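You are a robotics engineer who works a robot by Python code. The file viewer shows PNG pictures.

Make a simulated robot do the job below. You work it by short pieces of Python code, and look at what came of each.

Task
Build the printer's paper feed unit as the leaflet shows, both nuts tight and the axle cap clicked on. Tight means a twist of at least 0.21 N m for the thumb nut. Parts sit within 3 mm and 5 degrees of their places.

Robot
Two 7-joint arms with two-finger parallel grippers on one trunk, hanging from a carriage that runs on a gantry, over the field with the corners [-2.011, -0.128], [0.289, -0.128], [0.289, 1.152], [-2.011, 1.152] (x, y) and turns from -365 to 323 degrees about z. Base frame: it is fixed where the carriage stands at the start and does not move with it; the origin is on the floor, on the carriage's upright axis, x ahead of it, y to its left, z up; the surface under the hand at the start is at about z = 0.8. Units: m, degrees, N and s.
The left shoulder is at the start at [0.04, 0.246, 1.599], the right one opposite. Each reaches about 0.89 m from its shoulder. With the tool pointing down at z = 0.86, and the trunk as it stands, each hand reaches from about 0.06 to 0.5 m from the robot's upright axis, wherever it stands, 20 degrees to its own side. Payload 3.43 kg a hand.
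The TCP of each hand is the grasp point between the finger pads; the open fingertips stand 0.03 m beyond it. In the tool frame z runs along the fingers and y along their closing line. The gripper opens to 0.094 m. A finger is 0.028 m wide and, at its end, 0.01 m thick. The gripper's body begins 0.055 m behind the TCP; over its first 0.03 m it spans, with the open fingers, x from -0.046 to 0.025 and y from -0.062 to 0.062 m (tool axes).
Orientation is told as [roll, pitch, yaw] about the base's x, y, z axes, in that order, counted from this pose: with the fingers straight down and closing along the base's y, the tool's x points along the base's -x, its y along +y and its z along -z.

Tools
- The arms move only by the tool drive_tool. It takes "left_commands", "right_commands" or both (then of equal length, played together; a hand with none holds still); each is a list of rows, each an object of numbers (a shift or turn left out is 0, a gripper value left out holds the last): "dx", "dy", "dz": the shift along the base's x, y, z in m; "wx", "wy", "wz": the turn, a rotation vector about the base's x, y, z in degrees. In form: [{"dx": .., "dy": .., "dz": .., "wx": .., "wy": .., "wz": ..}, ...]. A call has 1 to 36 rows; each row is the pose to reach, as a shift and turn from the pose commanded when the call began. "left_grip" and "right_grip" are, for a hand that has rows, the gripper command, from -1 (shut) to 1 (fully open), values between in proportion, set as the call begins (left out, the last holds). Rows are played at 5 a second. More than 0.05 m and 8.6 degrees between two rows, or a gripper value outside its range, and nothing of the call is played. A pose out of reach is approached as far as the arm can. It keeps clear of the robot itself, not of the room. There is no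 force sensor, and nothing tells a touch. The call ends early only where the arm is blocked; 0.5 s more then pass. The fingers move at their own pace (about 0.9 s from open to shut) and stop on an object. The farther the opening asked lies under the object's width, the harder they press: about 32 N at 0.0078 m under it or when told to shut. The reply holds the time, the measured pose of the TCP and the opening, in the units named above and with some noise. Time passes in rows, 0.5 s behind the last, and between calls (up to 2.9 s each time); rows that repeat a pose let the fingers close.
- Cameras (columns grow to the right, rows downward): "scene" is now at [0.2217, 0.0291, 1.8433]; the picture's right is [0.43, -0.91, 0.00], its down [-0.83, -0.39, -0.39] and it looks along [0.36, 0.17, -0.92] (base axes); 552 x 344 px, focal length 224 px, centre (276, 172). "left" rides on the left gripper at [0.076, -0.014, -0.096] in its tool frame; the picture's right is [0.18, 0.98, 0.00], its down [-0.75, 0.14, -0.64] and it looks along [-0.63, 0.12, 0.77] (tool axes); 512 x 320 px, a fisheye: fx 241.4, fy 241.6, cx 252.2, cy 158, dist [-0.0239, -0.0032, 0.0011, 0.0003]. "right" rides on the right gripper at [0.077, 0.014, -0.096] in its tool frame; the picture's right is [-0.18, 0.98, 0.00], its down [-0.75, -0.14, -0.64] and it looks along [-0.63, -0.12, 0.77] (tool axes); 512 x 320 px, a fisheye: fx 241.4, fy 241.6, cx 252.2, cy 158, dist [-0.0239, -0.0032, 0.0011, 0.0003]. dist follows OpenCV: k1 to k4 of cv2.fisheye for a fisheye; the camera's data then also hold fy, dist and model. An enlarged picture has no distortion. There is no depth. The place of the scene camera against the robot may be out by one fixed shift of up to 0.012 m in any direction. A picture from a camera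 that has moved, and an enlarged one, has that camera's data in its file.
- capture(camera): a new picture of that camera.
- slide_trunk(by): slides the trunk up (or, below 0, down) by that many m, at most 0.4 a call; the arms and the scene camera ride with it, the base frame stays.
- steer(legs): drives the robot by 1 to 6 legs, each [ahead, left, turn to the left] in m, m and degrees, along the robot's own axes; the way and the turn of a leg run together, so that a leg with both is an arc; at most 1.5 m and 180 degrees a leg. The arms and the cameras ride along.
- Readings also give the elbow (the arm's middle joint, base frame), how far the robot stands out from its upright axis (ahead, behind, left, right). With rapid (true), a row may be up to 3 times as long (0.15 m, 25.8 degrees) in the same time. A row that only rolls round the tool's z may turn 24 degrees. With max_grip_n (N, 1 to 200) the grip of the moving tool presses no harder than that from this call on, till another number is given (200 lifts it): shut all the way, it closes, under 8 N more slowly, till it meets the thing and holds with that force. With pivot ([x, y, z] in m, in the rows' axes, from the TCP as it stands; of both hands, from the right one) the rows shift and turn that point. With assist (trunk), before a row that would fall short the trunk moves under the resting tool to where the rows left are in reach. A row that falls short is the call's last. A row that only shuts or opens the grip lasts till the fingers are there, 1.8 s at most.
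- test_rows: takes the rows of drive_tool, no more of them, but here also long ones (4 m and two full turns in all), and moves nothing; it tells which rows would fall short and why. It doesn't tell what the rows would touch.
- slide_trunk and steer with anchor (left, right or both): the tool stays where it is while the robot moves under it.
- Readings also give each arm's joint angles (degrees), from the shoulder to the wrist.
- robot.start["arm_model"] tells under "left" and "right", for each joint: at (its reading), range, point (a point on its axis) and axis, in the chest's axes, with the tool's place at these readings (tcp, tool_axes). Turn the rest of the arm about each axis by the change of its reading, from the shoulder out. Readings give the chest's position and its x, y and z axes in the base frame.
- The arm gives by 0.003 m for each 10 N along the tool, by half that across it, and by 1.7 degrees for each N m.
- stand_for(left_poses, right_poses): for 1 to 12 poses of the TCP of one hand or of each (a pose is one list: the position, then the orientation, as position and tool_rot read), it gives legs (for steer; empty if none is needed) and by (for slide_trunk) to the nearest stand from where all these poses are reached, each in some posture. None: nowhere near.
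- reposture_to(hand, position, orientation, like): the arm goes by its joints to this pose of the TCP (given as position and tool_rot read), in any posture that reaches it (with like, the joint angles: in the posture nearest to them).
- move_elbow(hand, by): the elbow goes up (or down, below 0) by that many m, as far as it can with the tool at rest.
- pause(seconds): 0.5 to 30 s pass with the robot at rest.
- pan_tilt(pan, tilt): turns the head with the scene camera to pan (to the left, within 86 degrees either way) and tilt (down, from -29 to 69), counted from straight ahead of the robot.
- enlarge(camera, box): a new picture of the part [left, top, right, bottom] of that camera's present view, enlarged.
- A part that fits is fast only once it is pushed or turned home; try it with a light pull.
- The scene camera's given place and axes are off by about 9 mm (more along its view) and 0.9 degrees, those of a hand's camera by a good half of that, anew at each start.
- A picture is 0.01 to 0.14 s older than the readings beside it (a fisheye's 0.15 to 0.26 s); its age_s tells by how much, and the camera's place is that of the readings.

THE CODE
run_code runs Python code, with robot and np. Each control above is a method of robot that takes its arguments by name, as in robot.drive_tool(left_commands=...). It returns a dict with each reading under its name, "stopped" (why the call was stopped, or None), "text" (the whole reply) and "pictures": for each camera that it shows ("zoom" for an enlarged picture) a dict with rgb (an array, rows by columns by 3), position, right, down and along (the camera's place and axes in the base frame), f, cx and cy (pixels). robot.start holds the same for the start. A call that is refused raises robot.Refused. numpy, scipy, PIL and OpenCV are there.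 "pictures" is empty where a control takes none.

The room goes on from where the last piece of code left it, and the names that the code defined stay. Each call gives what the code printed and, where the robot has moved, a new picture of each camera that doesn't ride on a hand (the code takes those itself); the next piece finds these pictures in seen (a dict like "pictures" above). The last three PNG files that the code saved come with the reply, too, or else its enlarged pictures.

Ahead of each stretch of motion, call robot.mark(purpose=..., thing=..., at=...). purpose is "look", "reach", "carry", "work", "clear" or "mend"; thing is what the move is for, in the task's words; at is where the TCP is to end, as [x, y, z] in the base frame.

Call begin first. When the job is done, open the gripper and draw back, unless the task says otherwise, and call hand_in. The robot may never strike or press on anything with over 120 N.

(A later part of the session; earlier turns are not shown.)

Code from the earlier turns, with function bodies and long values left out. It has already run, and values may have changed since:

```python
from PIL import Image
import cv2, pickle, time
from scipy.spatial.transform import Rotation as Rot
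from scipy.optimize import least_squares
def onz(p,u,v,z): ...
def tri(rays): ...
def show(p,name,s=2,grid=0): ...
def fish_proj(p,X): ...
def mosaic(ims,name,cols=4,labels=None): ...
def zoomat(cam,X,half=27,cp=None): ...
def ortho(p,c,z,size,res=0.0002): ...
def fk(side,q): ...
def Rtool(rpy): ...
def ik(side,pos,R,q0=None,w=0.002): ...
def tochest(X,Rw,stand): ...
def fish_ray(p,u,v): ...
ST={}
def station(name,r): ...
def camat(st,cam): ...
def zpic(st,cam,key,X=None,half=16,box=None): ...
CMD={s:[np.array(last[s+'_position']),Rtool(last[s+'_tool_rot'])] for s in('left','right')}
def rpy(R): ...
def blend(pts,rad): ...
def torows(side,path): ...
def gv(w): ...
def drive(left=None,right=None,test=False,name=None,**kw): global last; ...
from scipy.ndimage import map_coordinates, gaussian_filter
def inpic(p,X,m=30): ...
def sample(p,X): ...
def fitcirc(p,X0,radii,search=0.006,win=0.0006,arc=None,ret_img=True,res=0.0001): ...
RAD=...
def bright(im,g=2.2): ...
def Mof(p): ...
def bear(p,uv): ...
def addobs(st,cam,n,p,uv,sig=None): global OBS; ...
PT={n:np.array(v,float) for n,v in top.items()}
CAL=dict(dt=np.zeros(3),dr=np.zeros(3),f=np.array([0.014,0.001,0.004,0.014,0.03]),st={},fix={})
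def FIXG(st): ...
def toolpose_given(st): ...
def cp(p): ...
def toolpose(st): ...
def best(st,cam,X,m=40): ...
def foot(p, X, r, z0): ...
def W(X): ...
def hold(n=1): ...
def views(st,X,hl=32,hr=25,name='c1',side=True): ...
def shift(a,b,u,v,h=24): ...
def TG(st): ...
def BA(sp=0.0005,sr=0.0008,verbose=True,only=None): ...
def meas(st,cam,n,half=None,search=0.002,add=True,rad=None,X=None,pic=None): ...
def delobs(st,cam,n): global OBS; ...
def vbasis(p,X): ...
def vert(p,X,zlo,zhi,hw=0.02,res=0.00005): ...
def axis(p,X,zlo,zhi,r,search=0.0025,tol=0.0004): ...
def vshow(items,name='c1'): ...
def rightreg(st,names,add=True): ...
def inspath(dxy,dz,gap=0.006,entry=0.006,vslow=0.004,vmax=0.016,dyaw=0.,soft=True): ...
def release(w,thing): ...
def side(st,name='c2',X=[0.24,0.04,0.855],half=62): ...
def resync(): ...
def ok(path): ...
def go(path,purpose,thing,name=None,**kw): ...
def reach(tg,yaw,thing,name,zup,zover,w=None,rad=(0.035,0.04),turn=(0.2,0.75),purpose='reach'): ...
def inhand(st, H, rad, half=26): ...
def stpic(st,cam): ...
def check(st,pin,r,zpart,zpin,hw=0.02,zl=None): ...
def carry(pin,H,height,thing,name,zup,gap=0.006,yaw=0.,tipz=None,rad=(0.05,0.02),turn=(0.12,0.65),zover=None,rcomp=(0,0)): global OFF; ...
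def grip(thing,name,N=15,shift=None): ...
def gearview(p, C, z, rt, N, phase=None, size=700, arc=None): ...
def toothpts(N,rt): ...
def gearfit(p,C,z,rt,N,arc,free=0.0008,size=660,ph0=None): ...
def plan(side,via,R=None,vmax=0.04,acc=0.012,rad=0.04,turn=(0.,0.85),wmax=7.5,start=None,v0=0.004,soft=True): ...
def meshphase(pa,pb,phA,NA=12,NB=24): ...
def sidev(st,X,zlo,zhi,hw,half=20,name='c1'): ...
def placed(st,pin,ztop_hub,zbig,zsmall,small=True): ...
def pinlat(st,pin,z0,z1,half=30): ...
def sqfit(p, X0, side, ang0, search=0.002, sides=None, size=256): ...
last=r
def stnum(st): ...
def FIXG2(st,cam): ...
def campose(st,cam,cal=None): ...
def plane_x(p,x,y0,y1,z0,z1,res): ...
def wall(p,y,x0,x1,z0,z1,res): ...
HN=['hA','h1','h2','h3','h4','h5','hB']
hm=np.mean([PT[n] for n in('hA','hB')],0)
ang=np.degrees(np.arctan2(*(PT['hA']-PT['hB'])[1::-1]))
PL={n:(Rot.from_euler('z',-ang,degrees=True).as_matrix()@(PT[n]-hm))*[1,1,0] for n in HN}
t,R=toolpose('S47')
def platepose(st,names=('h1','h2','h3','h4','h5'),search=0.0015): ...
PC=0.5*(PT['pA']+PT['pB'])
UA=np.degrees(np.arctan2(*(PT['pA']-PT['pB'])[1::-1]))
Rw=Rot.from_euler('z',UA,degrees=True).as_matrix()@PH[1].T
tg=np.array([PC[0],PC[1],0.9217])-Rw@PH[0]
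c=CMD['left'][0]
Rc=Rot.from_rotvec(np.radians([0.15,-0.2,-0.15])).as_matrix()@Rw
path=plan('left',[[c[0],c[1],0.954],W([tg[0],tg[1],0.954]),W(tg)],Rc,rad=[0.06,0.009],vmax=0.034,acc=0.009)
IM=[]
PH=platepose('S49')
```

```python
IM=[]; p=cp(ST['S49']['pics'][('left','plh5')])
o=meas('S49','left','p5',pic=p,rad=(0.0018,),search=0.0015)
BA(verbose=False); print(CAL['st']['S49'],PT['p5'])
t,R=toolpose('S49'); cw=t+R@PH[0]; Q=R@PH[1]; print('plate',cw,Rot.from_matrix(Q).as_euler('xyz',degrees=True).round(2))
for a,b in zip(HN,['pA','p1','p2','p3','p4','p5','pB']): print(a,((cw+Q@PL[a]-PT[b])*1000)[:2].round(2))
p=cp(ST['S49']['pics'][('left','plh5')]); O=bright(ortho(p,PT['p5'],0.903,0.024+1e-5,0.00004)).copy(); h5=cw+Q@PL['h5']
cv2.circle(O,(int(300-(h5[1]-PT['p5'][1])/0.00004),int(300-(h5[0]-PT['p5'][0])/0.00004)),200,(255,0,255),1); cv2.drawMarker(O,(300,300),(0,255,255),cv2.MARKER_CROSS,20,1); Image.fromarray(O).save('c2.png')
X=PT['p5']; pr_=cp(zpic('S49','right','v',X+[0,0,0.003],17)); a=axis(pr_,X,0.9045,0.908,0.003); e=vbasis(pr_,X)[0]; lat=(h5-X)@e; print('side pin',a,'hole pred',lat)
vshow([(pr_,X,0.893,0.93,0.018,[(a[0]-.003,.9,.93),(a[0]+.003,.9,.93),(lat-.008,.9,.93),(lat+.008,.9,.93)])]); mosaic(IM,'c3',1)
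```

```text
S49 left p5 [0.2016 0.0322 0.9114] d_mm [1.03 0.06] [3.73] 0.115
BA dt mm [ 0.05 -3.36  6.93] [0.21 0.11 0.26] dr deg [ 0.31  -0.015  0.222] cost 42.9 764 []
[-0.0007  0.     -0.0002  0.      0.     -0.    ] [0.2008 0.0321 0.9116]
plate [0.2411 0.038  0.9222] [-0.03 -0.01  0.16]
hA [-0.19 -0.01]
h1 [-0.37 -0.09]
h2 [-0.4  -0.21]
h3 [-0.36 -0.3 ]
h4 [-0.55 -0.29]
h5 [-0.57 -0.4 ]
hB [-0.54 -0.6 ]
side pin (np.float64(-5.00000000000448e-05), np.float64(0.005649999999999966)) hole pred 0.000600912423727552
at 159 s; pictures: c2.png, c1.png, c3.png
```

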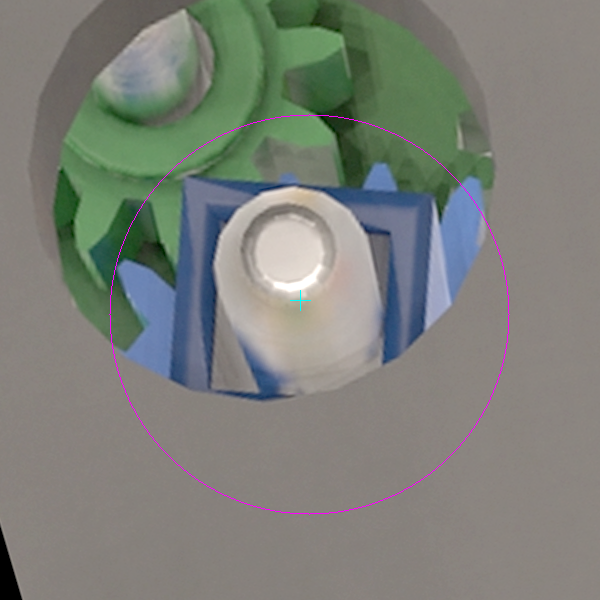

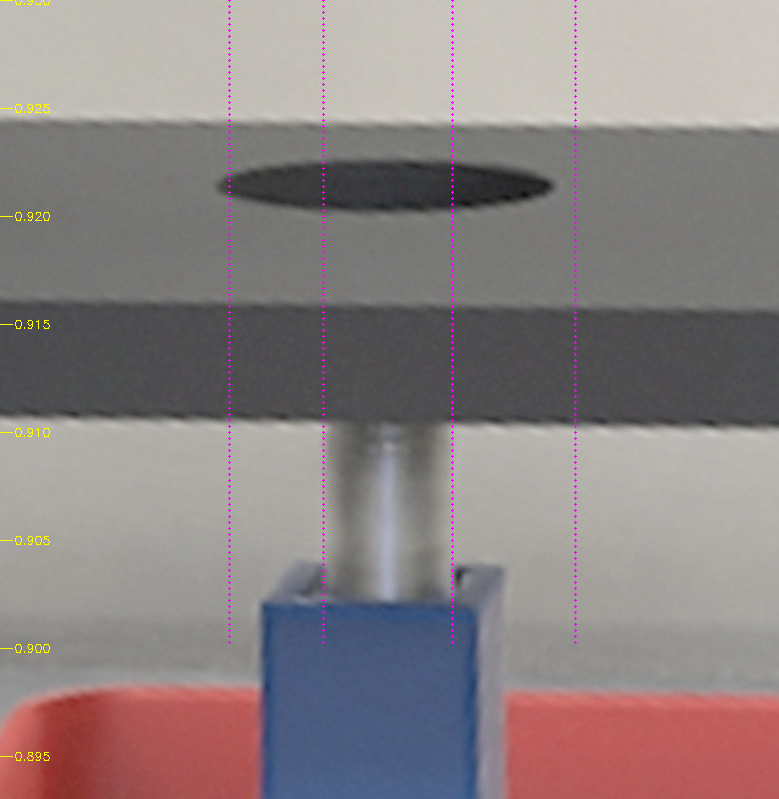

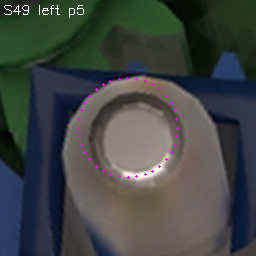

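```python
delobs('S49','left','p5'); CAL['st']['S49']=np.array([-0.0004,0.0003,0,0,0,0]); BA(verbose=False)
go(inspath([0,0.0001],0.020,gap=0.008,entry=0.02,dyaw=-0.2),'carry','top plate','S50')
IM=[]; PH2=platepose('S50',names=('h1','h2','h3','h4'))
p=zpic('S50','left','h5',PT['p5']-[0,0,0.008],34); show(p,'c1'); side('S50','c3',X=[0.24,0.04,0.88],half=74)
```

```text
BA dt mm [ 0.04 -3.36  6.94] [0.21 0.11 0.26] dr deg [ 0.31  -0.016  0.222] cost 41.5 755 []
[S50] t=160.2 stop=None L=[0.2425 0.0399 0.925 ] rot=[-0.1, 0.1, -0.3] w=0.0518 err_mm=[-0.4  1.9  0.9] err_deg=[-0.21  0.04 -0.02] q=[-8.9, 5.4, -30.1, 101.5, 9.6, -91.0, 131.0]
    ["left joints allow a turn about the tool's z of: [360.0, -100.0]"]
plate in hand [ 0.37 -0.09 22.85] change deg [ 0.03 -0.01  0.03] cost 0.19 | world [0.2419 0.0388 0.9015] [ 0.01 -0.18 -0.38]
at 160 s; pictures: scene, c1.png, c3.png
```

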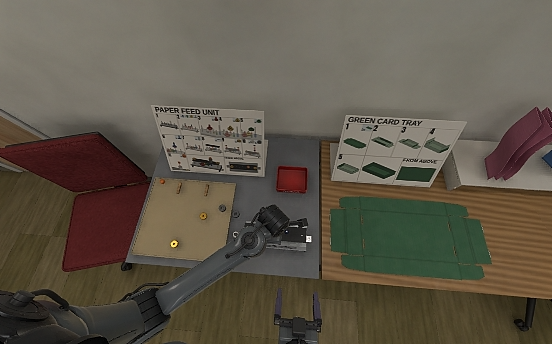

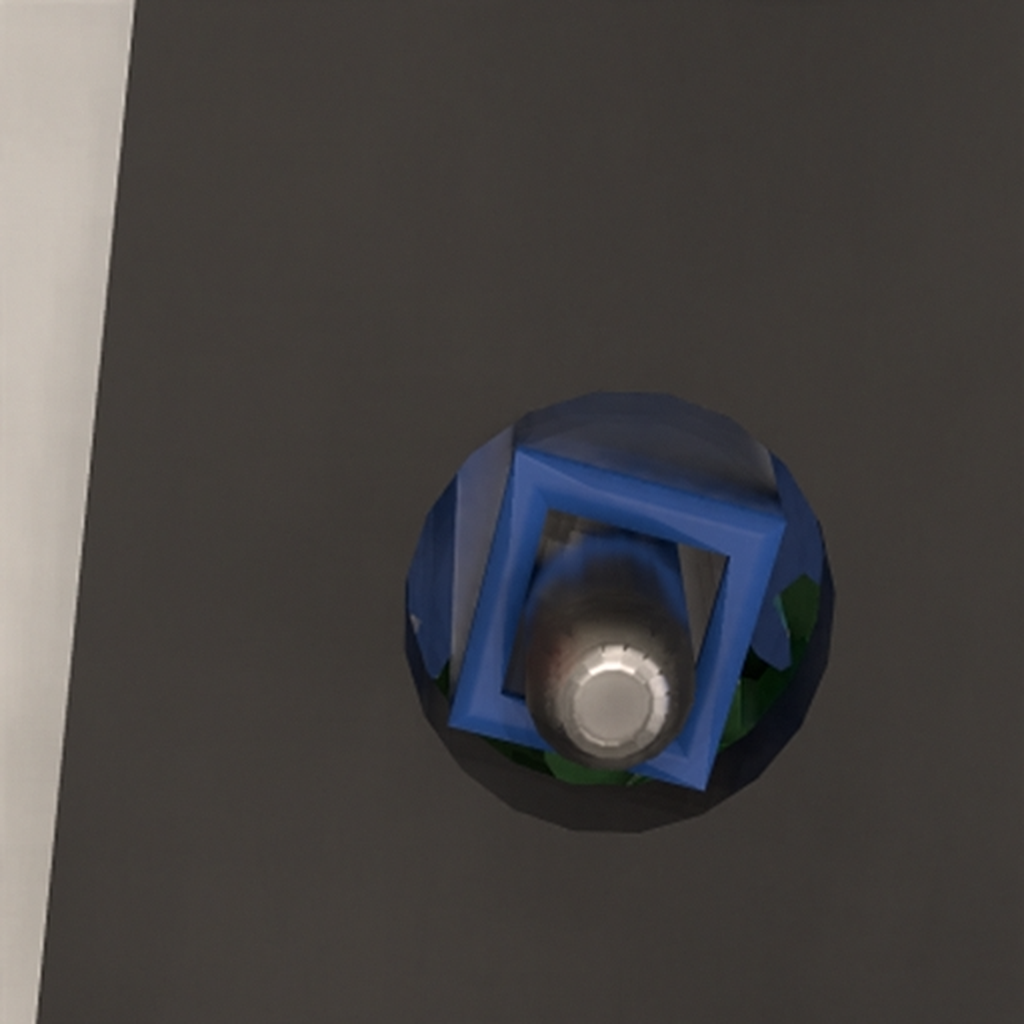

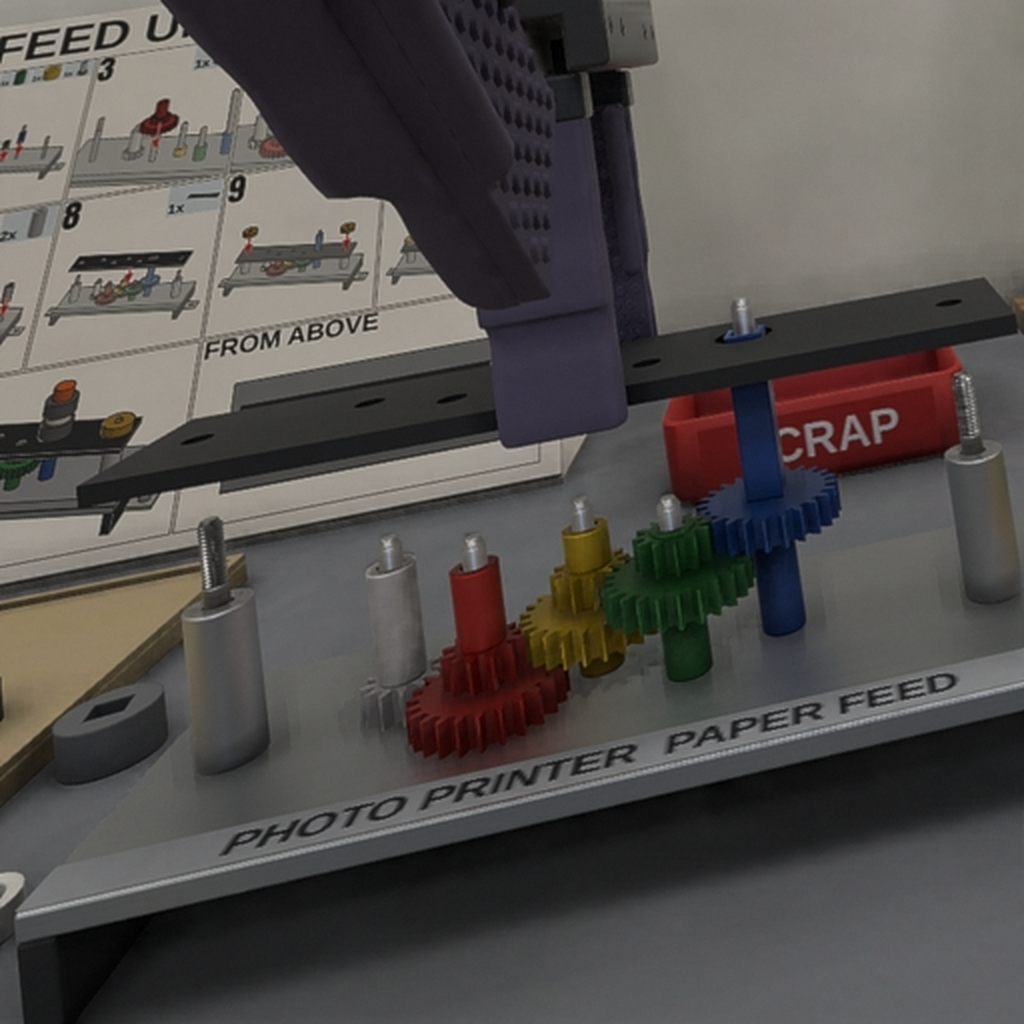

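```python
p=cp(ST['S50']['pics'][('left','h5')]); Xt=onz(p,612/2,705/2,PT['p5'][2]); corr=PT['p5']-Xt; print('station correction',corr)
t,R=toolpose('S50'); cw=t+corr+R@PH2[0]; Q=R@PH2[1]
E=np.array([(cw+Q@PL[a]-PT[b])[:2] for a,b in zip(HN,['pA','p1','p2','p3','p4','p5','pB'])]); print((E*1000).round(2))
d=-E.mean(0); print(d)
assert np.abs(E+d).max()<0.0012
go(inspath(d*0.8,0.9015-0.8668+0.0003,gap=0.008,entry=0.04,vslow=0.0035,dyaw=0.15),'carry','top plate','S51')
IM=[]; PH3=platepose('S51',names=('h1','h2','h3','h4'))
side('S51','c3',X=[0.24,0.04,0.86],half=74); Image.fromarray(camat('S51','left')['rgb']).resize((1024,640),Image.LANCZOS).save('c2.png')
```

```text
station correction [-0.0001 -0.0002  0.    ]
[[ 0.65 -0.25]
 [ 0.43  0.03]
 [ 0.54  0.13]
 [ 0.48  0.27]
 [ 0.42  0.5 ]
 [ 0.34  0.65]
 [ 0.4   0.93]]
[-0.0005 -0.0003]
[S51] t=162.8 stop=None L=[0.2406 0.038  0.891 ] rot=[-0.1, 0.2, -0.2] w=0.0518 err_mm=[-1.9  0.3  1.9] err_deg=[-0.21  0.14 -0.07] q=[-8.7, 3.9, -29.1, 95.3, 9.6, -85.4, 129.9]
    ["left joints allow a turn about the tool's z of: [360.0, -100.0]"]
plate in hand [ 0.36 -0.08 22.86] change deg [0.02 0.01 0.03] cost 0.16 | world [0.2396 0.0376 0.8673] [-0.11  0.05 -0.34]
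at 163 s; pictures: scene, c3.png, c2.png
```

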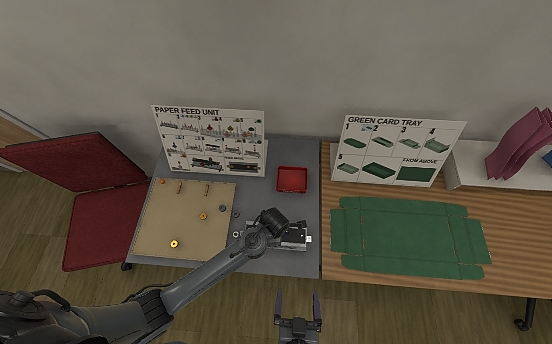

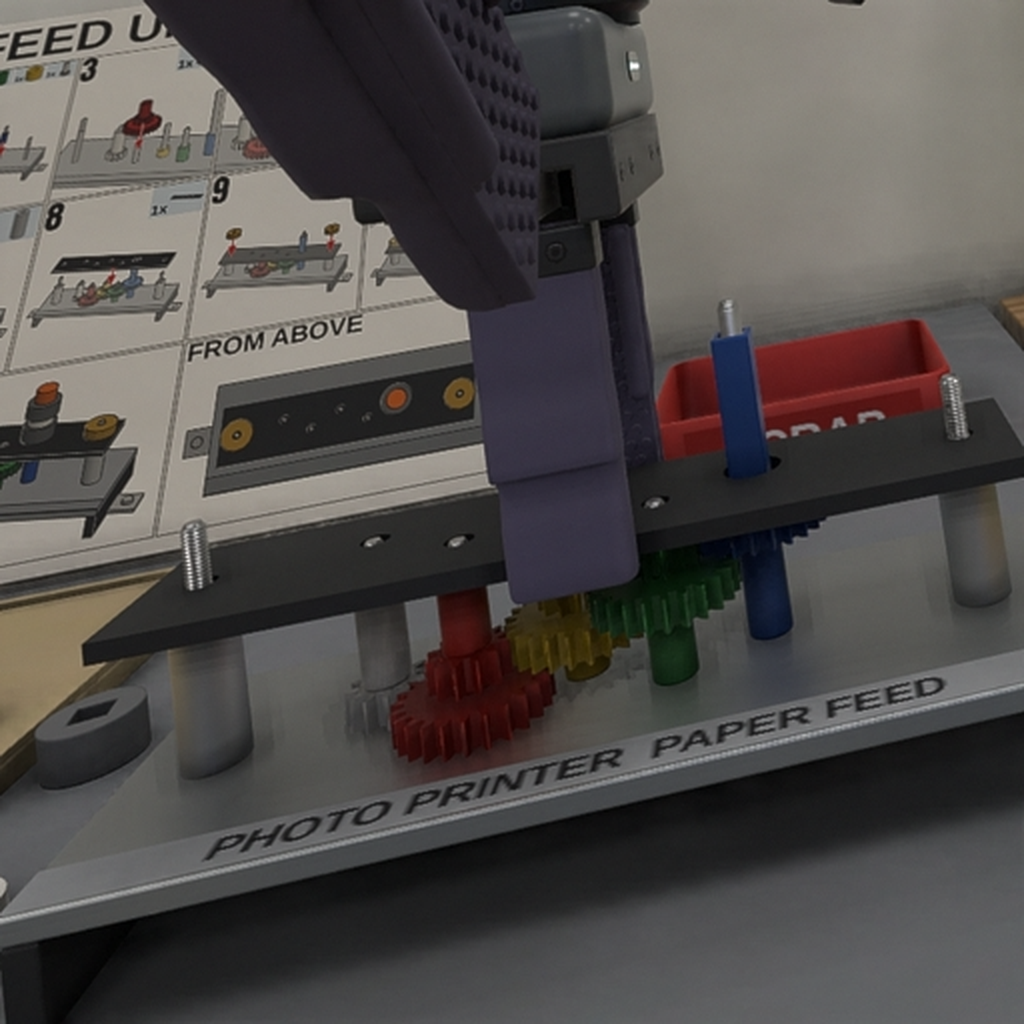

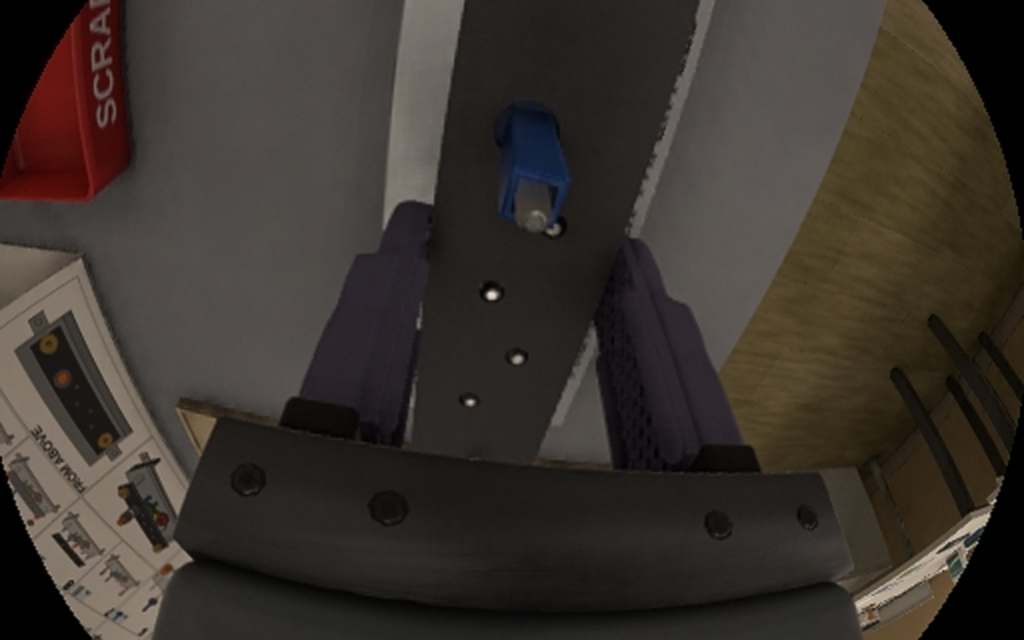

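```python
def polyfit(p,C,z,N=12,r=(0.0135,0.0155),arc=(0,360),size=400,win=0.0009):
    a=np.radians(np.arange(arc[0],arc[1],1.)); t=np.arange(r[0]-win,r[1]+win,0.00003)
    X=np.stack([C[0]+np.cos(a)[:,None]*t,C[1]+np.sin(a)[:,None]*t,np.full((len(a),len(t)),z)],-1)
    G=np.linalg.norm(gaussian_filter(np.log(sample(p,X)+10),(0.5,3,0),order=(0,1,0),mode='nearest'),axis=-1)**0.5
    bst=(-1,)
    for ph in np.arange(-15,15,0.25):
        k=1/np.cos(np.radians((np.degrees(a)-ph+15)%30-15))
        for ap in np.arange(r[0],r[1]-0.0004,0.00005):
            s=map_coordinates(G,[np.arange(len(a)),(ap*k-t[0])/0.00003],order=1).mean()
            if s>bst[0]: bst=(s,ph,ap)
    s,ph,ap=bst; rs=0.04/size; O=bright(ortho(p,C,z,0.04+rs/2,rs)).copy()
    for k in range(N):
        b=np.radians(ph+15+30*k); x,y=ap/np.cos(np.radians(15))*np.array([np.cos(b),np.sin(b)]); cv2.circle(O,(int(round(size/2-.5-y/rs)),int(round(size/2-.5-x/rs))),2,(255,0,255),-1)
    print('flat normal at',ph,'across flats',round(ap*2000,2)); return ph,O
Os=[]
for st,k,n in(('S18','nutfull','nut2'),('S30','nut1full','nut1'),('S44','nut1full','nut1')):
    Os.append(polyfit(cp(ST[st]['pics'][('left',k)]),PT[n],PT[n][2]-0.0003)[1])
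mosaic(Os,'c1',3)
p=cp(zpic('S51','right','nut2',PT['nut2']-[0,0,0.005],12)); vshow([(p,PT['nut2'],0.80,0.83,0.02,[])],'c2'); print(PT['nut1'],PT['nut2'])
```

```text
flat normal at -12.75 across flats 27.2
flat normal at 11.75 across flats 27.1
flat normal at 11.0 across flats 27.1
[0.6275 0.0982 0.8197] [ 0.5377 -0.017   0.8197]
at 163 s; pictures: c1.png, c2.png
```

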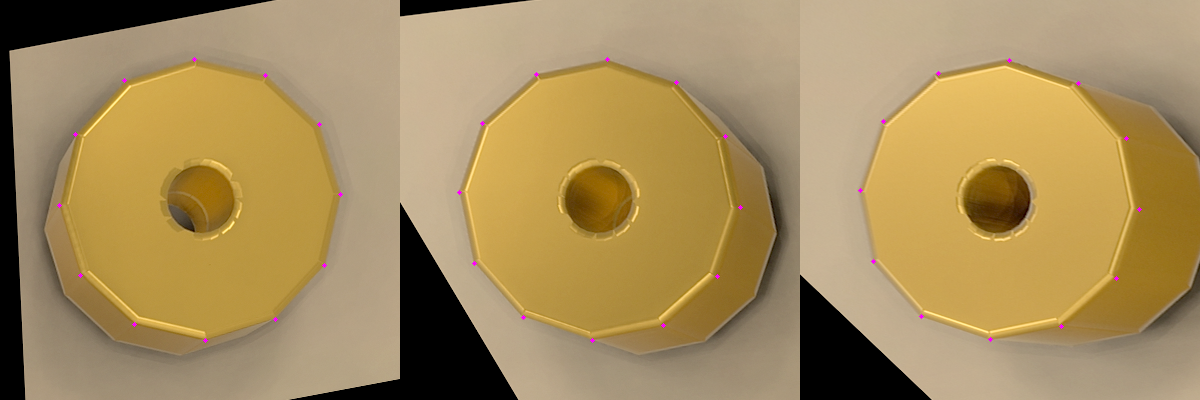

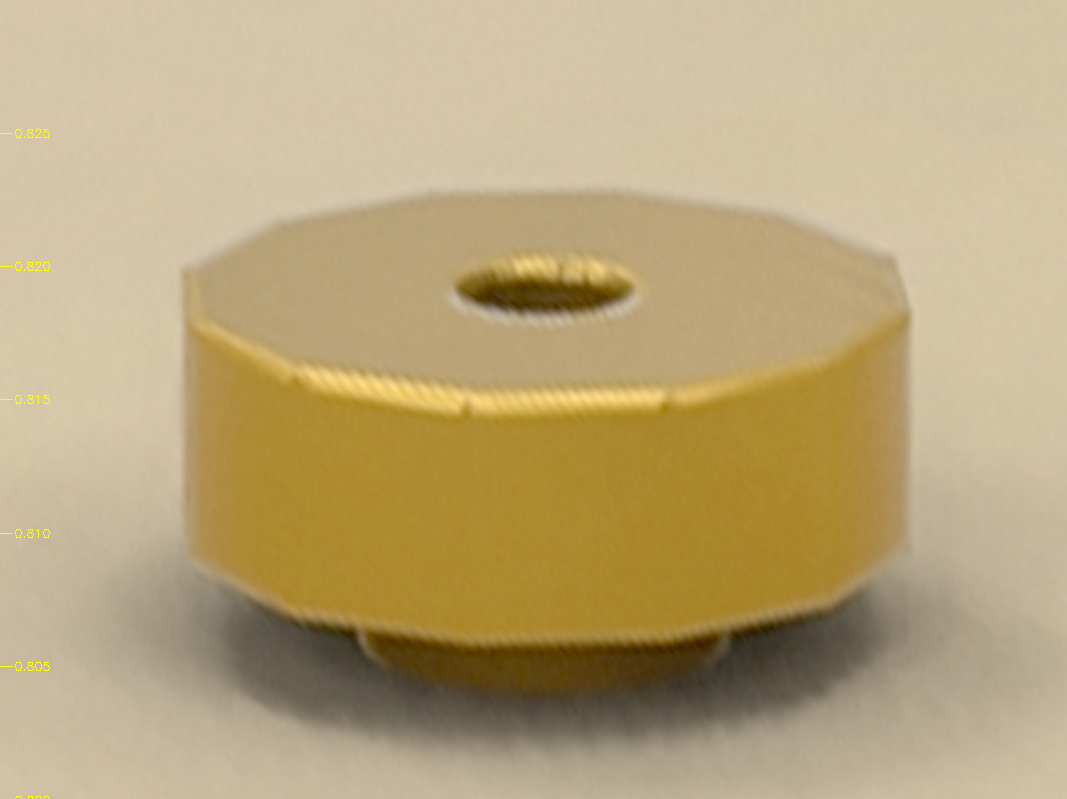

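```python
release(0.062,'top plate')
OFF=np.array([-0.001,0.0004,0.0005])
reach([PT['nut2'][0],PT['nut2'][1],0.8412],-12.75,'thumb nut','S52',0.94,0.905,rad=(0.02,0.04))
views('S52',PT['nut2']-[0,0,0.004],hl=56,side=False)
IM=[]; o=meas('S52','left','nut2',search=0.003); t,R=toolpose('S52'); print('in tool',R.T@(o['X']-t),t)
p=cp(zpic('S52','right','plateA',[0.338,0.038,0.865],20)); p2=cp(zpic('S52','right','plateB',[0.144,0.038,0.865],20)); vshow([(p,PT['pA'],0.84,0.89,0.022,[]),(p2,PT['pB'],0.84,0.89,0.022,[])],'c2'); side('S52','c3',X=[0.24,0.04,0.86],half=74)
```

```text
[None] t=163.5 stop=None L=[0.2422 0.038  0.8902] rot=[0.0, 0.2, 0.3] w=0.0617 err_mm=[-0.3  0.3  1.1] err_deg=[-0.11  0.14  0.43] q=[-8.8, 3.9, -29.1, 95.1, 9.9, -85.3, 130.1]
    ["left joints allow a turn about the tool's z of: [360.0, -100.0]"]
[S52] t=167.0 stop=None L=[ 0.5381 -0.0163  0.8419] rot=[-0.4, 0.2, -12.4] w=0.0617 err_mm=[-0.6  1.1  1.2] err_deg=[-0.35  0.28  0.35] q=[-15.4, -6.2, 29.7, 93.4, -11.6, -76.6, 78.9]
    ["left joints allow a turn about the tool's z of: [360.0, -70.0]"]
S52 left nut2 [ 0.5379 -0.0167  0.8197] d_mm [0.2  0.26] [8.17] 0.019
in tool [-0.0006 -0.0009  0.0216] [ 0.5376 -0.0157  0.8413]
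at 167 s; pictures: scene, c1.png, c2.png, c3.png
```

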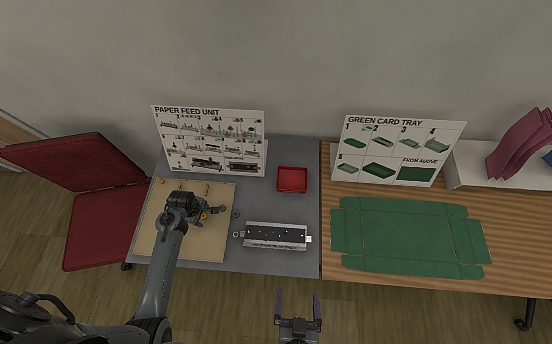

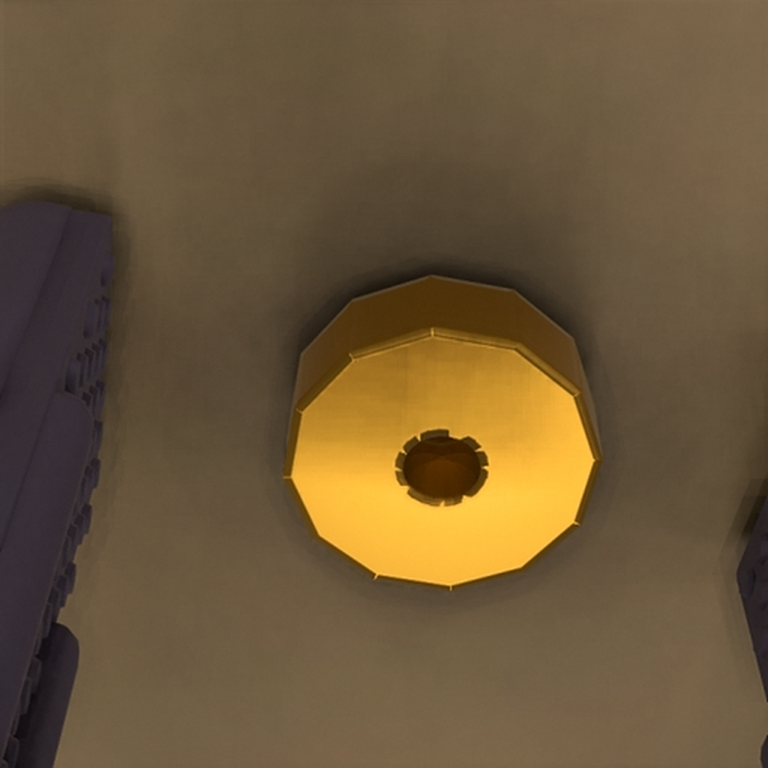

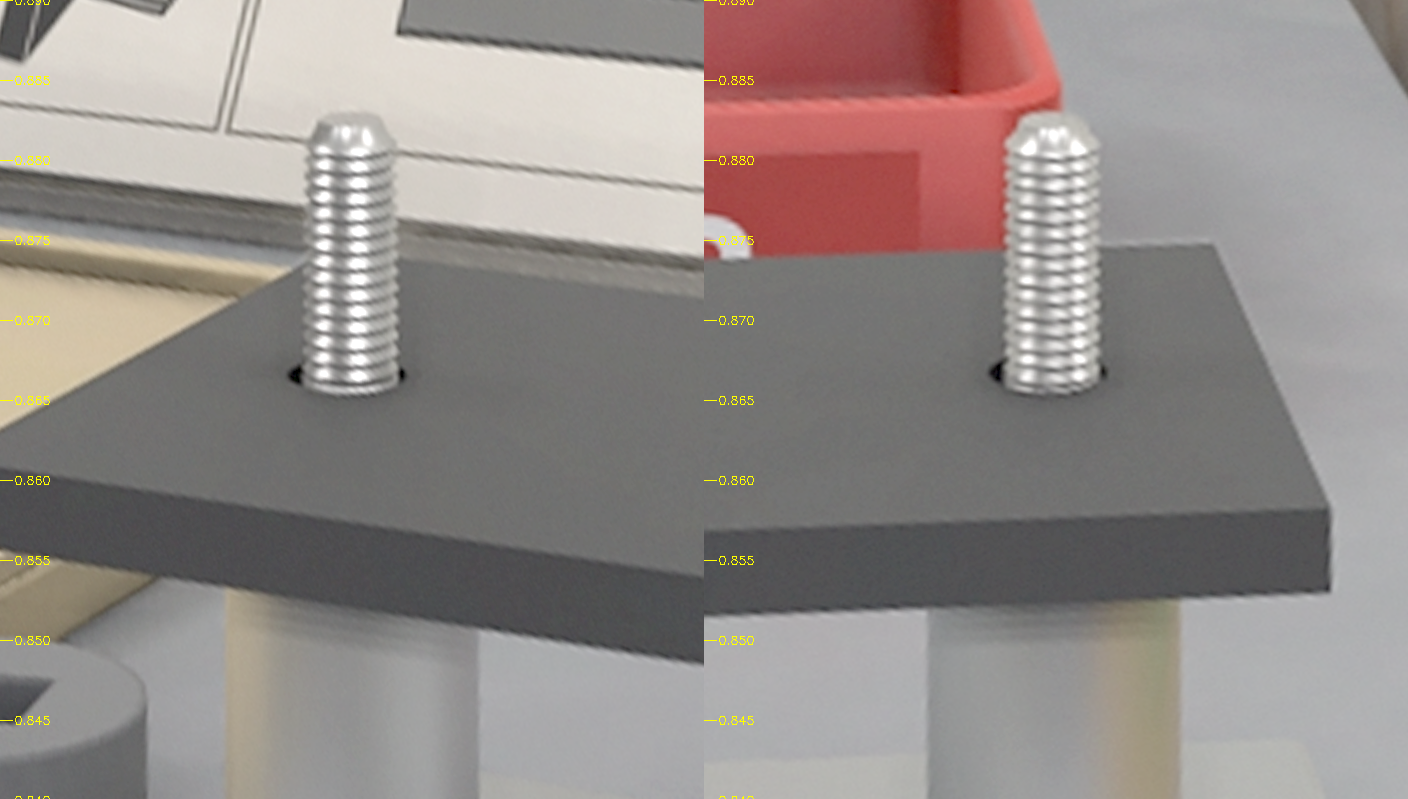

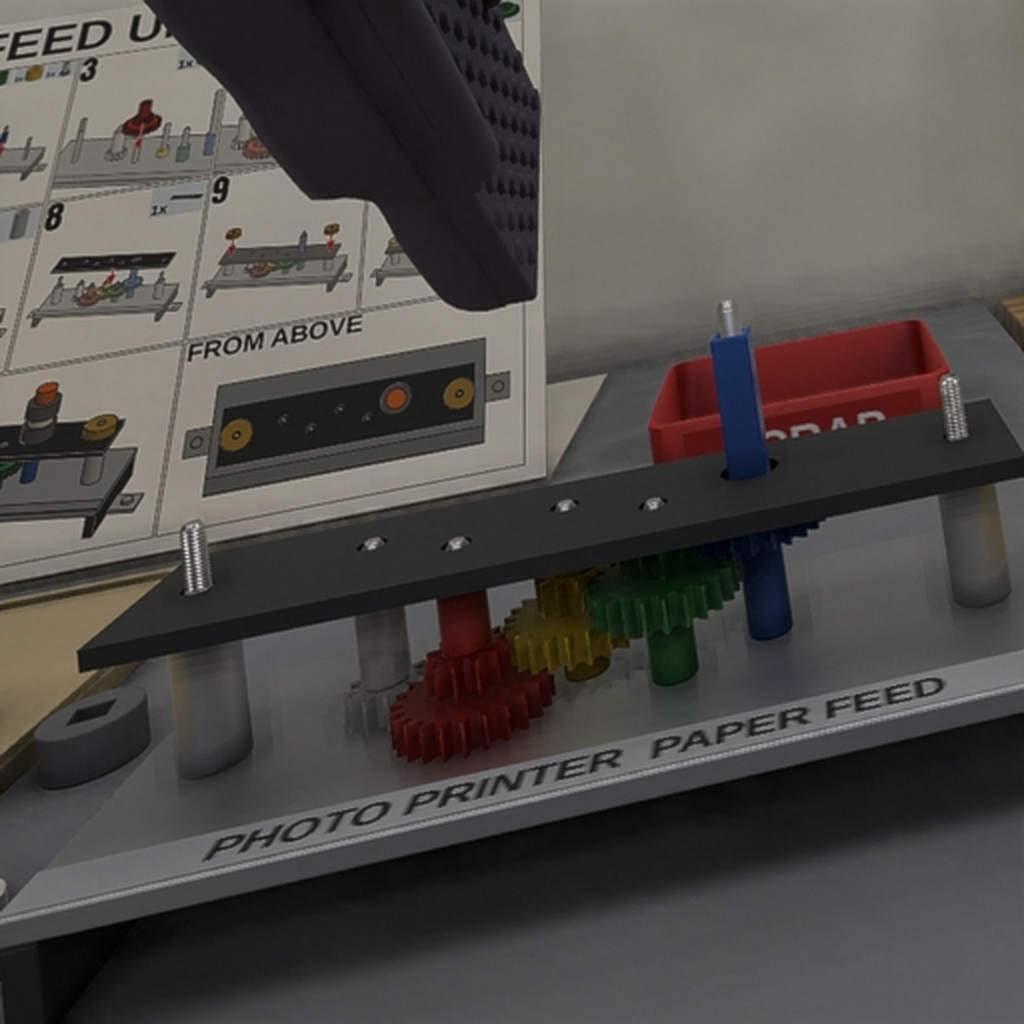

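```python
grip('thumb nut','S53',N=20); IM=[]
t,R=toolpose('S53'); H=np.array([-0.0006,0,0.0217]); h=inhand('S53',H,(0.0034,0.0041),half=18); H=np.array([h[0],0,h[2]])
OFFP=np.array([-0.0013,0.0005,0.0006]); NH=0.0128
carry('pA',H,NH,'thumb nut','S54',0.936,gap=0.005,yaw=35,rcomp=(0.2,-0.15),rad=(0.05,0.014))
h=inhand('S54',H,(0.0034,0.0041),half=18)
d=check('S54','pA',0.007,(0.8875,0.889),(0.870,0.879),zl=(0.868,0.871),hw=0.024); mosaic(IM,'c2',2)
```

```text
[S53] t=168.8 stop=None L=[ 0.5376 -0.0165  0.8419] rot=[-0.4, 0.3, -12.4] w=0.0257 err_mm=[-1.1  0.9  1.2] err_deg=[-0.33  0.38  0.35] q=[-15.4, -6.2, 29.6, 93.4, -11.5, -76.6, 78.9]
    ["left joints allow a turn about the tool's z of: [360.0, -70.0]"]
in hand [-0.32  0.05 21.7 ] [8.18 8.18] 0.018
[S54] t=172.2 stop=None L=[0.339  0.0373 0.9211] rot=[0.0, -0.2, 35.3] w=0.0257 err_mm=[-0.6 -0.2 -0.2] err_deg=[-0.09 -0.01  0.3 ] q=[-19.8, 6.2, -17.1, 109.6, 14.4, -89.1, 149.3]
    ["left joints allow a turn about the tool's z of: [360.0, -70.0]"]
in hand [-0.31  0.07 21.7 ] [6.79 6.79] 0.022
side: pin [-0.0001  0.0057] part [-0.0013  0.0143]  left: pin [-0.0024  0.006 ] part(pred) 0.00117
move by mm [-2.53  2.52] | by readings [-0.74  0.93] tool [0.339  0.0371 0.9208]
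at 172 s; pictures: scene, c1.png, c2.png
```

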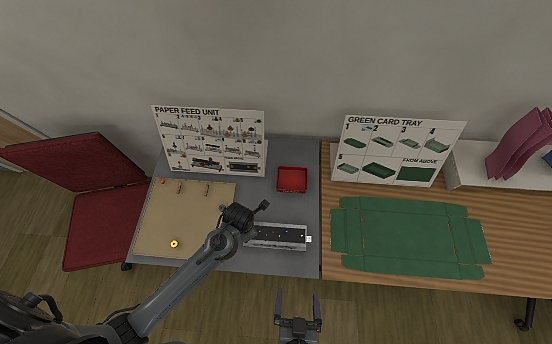

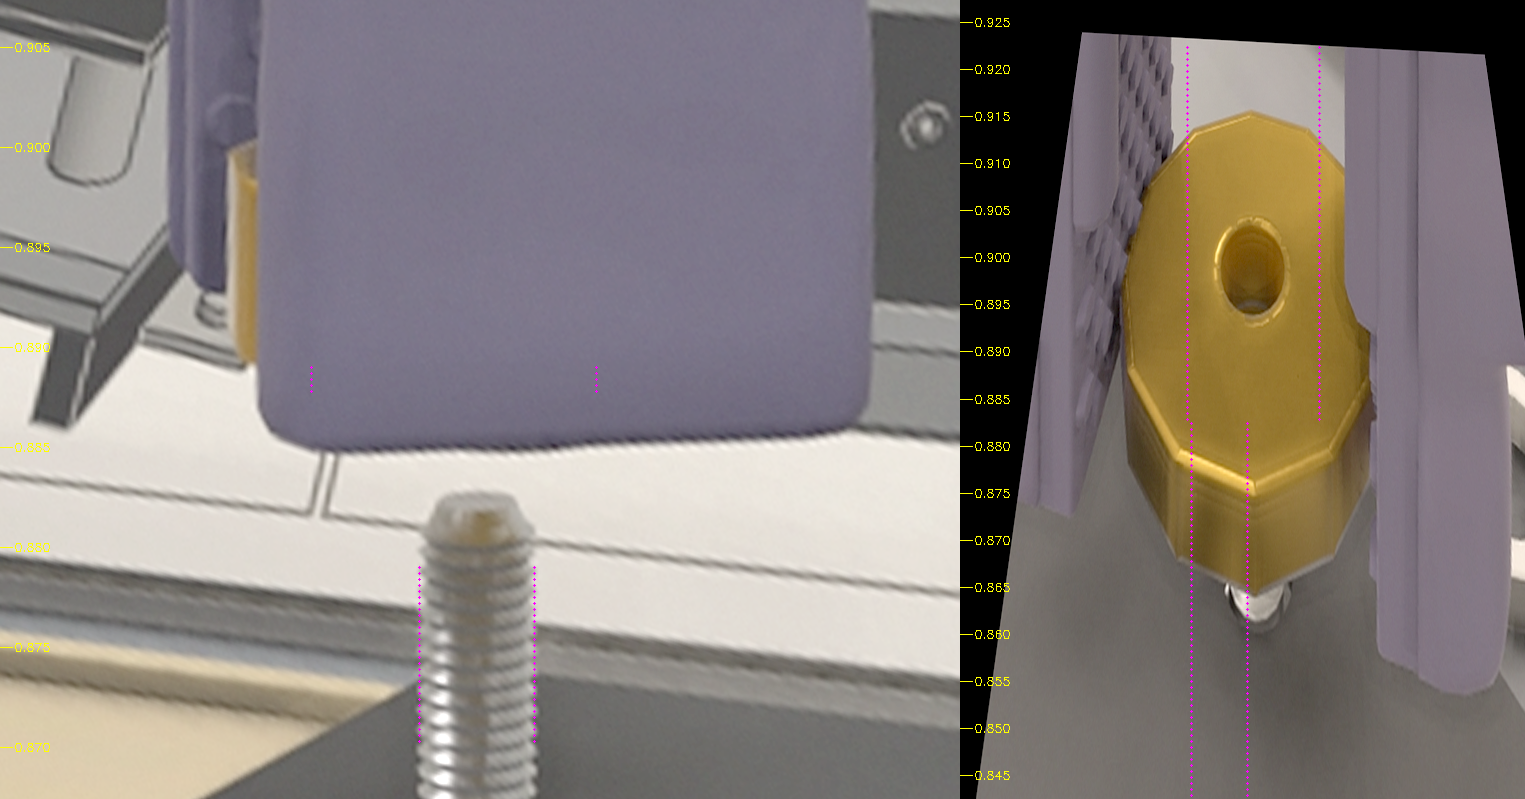

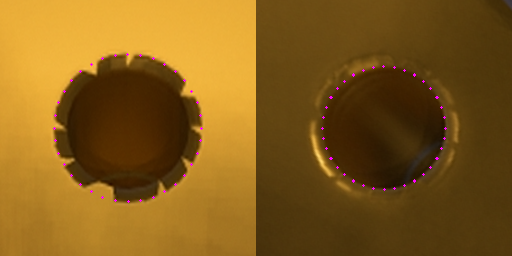

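```python
def rest(name,s=0.5):
    global last
    r=robot.pause(seconds=s); last=r; station(name,r); ST[name]['cmd']={k:[CMD[k][0].copy(),CMD[k][1].copy()] for k in CMD}
    e=np.array(r['left_position'])-CMD['left'][0]; print(f"[{name}] t={r['time']} L={r['left_position']} rot={r['left_tool_rot']} w={r['left_gripper_width']} err={(e*1000).round(1)}"); return r
rest('S55')
d=check('S55','pA',0.007,(0.8875,0.889),(0.870,0.879),zl=(0.863,0.865),hw=0.024)
```

```text
[S55] t=172.7 L=[0.3388, 0.0374, 0.9211] rot=[0.0, -0.2, 35.3] w=0.0257 err=[-0.8 -0.1 -0.2]
side: pin [-0.      0.0057] part [0.0002 0.0138]  left: pin [0.0006 0.0062] part(pred) 0.00098
move by mm [-0.04  0.47] | by readings [-0.59  0.81] tool [0.3389 0.0372 0.9208]
at 173 s; pictures: scene, c1.png
```

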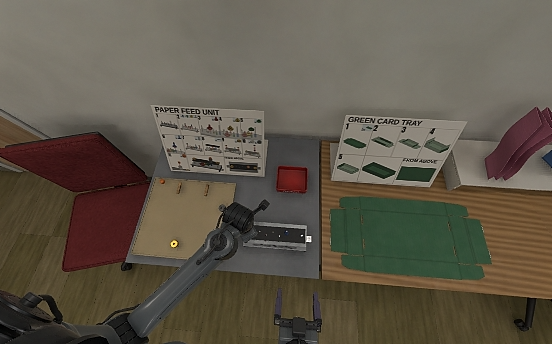

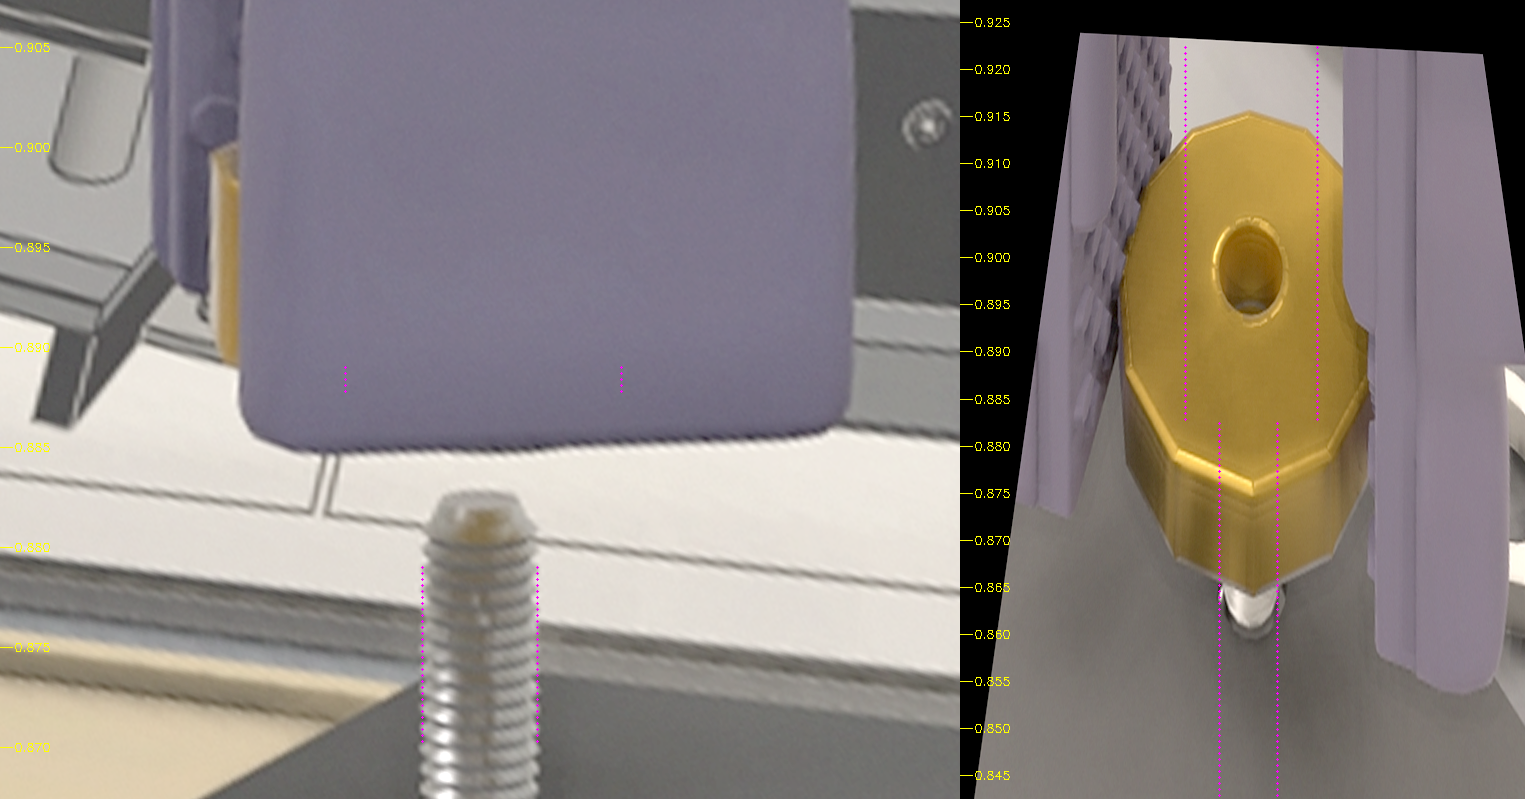

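```python
go(inspath([0.0002,0.0006],0.009,gap=0.004,vslow=0.003),'carry','thumb nut','S56')
IM=[]; h=inhand('S56',H,(0.0034,0.0041),half=18)
def nutz(st,pin,name='c1'):
    X=PT[pin]; pr_=cp(zpic(st,'right','v',[X[0],X[1],0.88],18)); pl_=cp(zpic(st,'left','v',[X[0],X[1],0.882],46)); t,R=toolpose(st)
    print('tool',t,rpy(R).round(2)); vshow([(pr_,X,0.858,0.905,0.026,[]),(pl_,X,0.84,0.925,0.028,[])],name)
nutz('S56','pA')
```

```text
[S56] t=174.3 stop=None L=[0.3387 0.039  0.9124] rot=[0.0, -0.2, 35.3] w=0.025 err_mm=[-1.1  0.9  0.1] err_deg=[-0.09 -0.01  0.3 ] q=[-19.9, 5.7, -16.7, 108.2, 14.3, -87.7, 148.9]
    ["left joints allow a turn about the tool's z of: [360.0, -80.0]"]
in hand [-0.14  0.07 21.7 ] [6.78 6.78] 0.038
tool [0.3386 0.038  0.9122] [ 0.03 -0.18 35.19]
at 174 s; pictures: scene, c1.png
```

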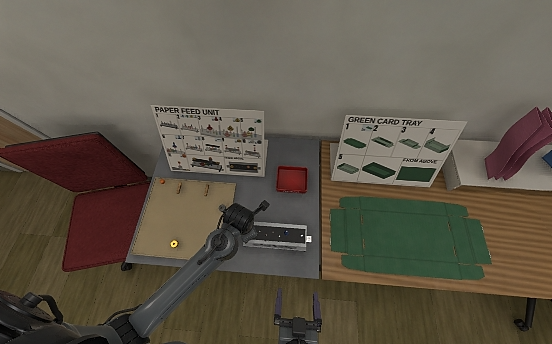

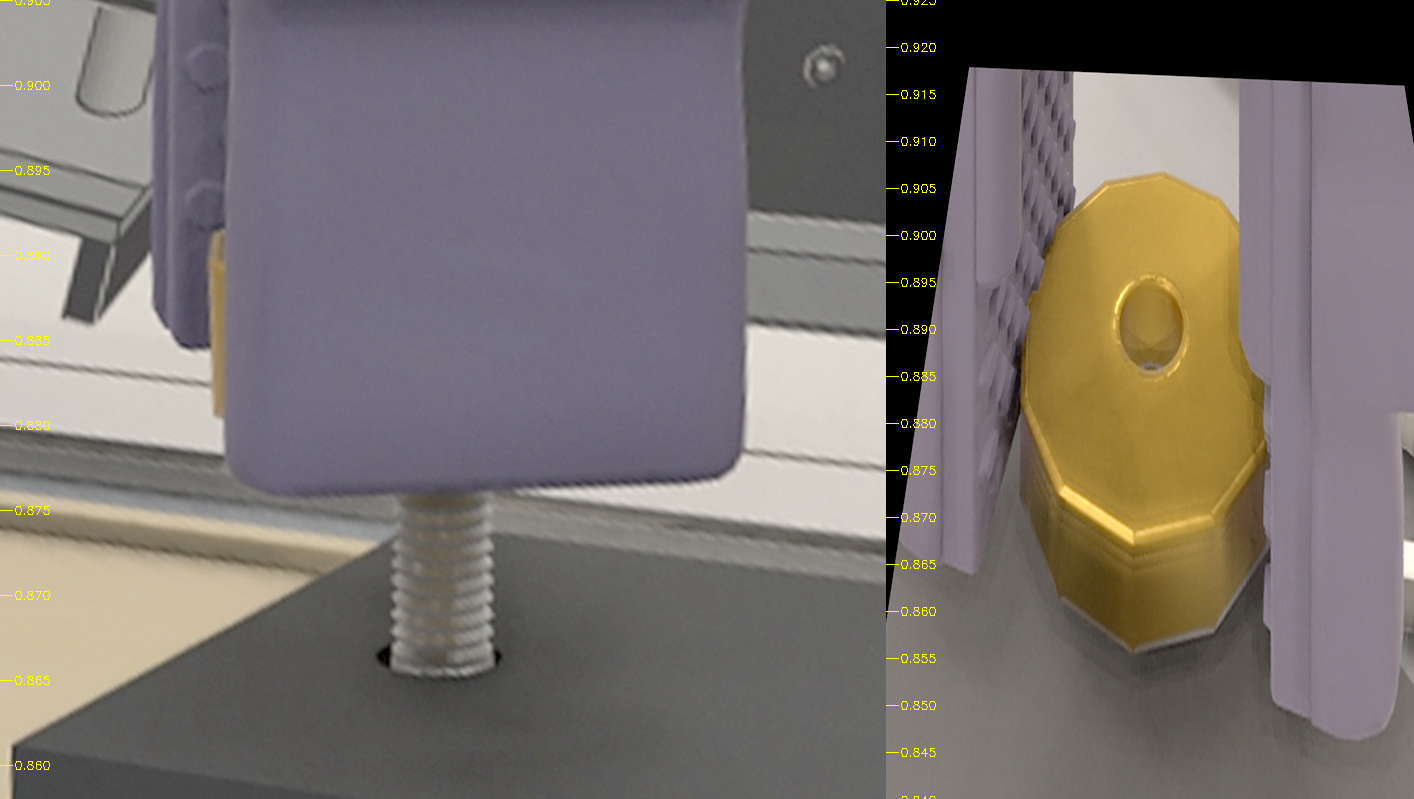

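```python
go(inspath([0,0],0.005,gap=0.001,vslow=0.002),'carry','thumb nut','S57')
h=inhand('S57',H,(0.0034,0.0041),half=18); nutz('S57','pA')
```

```text
[S57] t=175.2 stop=None L=[0.3388 0.038  0.9067] rot=[0.0, -0.2, 35.3] w=0.025 err_mm=[-1.  -0.1 -0.6] err_deg=[-0.09 -0.01  0.3 ] q=[-19.9, 5.4, -16.5, 107.5, 14.3, -87.1, 148.6]
    ["left joints allow a turn about the tool's z of: [360.0, -80.0]"]
in hand [-0.06  0.03 21.7 ] [6.67 8.1 ] 0.065
tool [0.3393 0.0376 0.9069] [ 0.06 -0.27 35.37]
at 175 s; pictures: scene, c1.png
```

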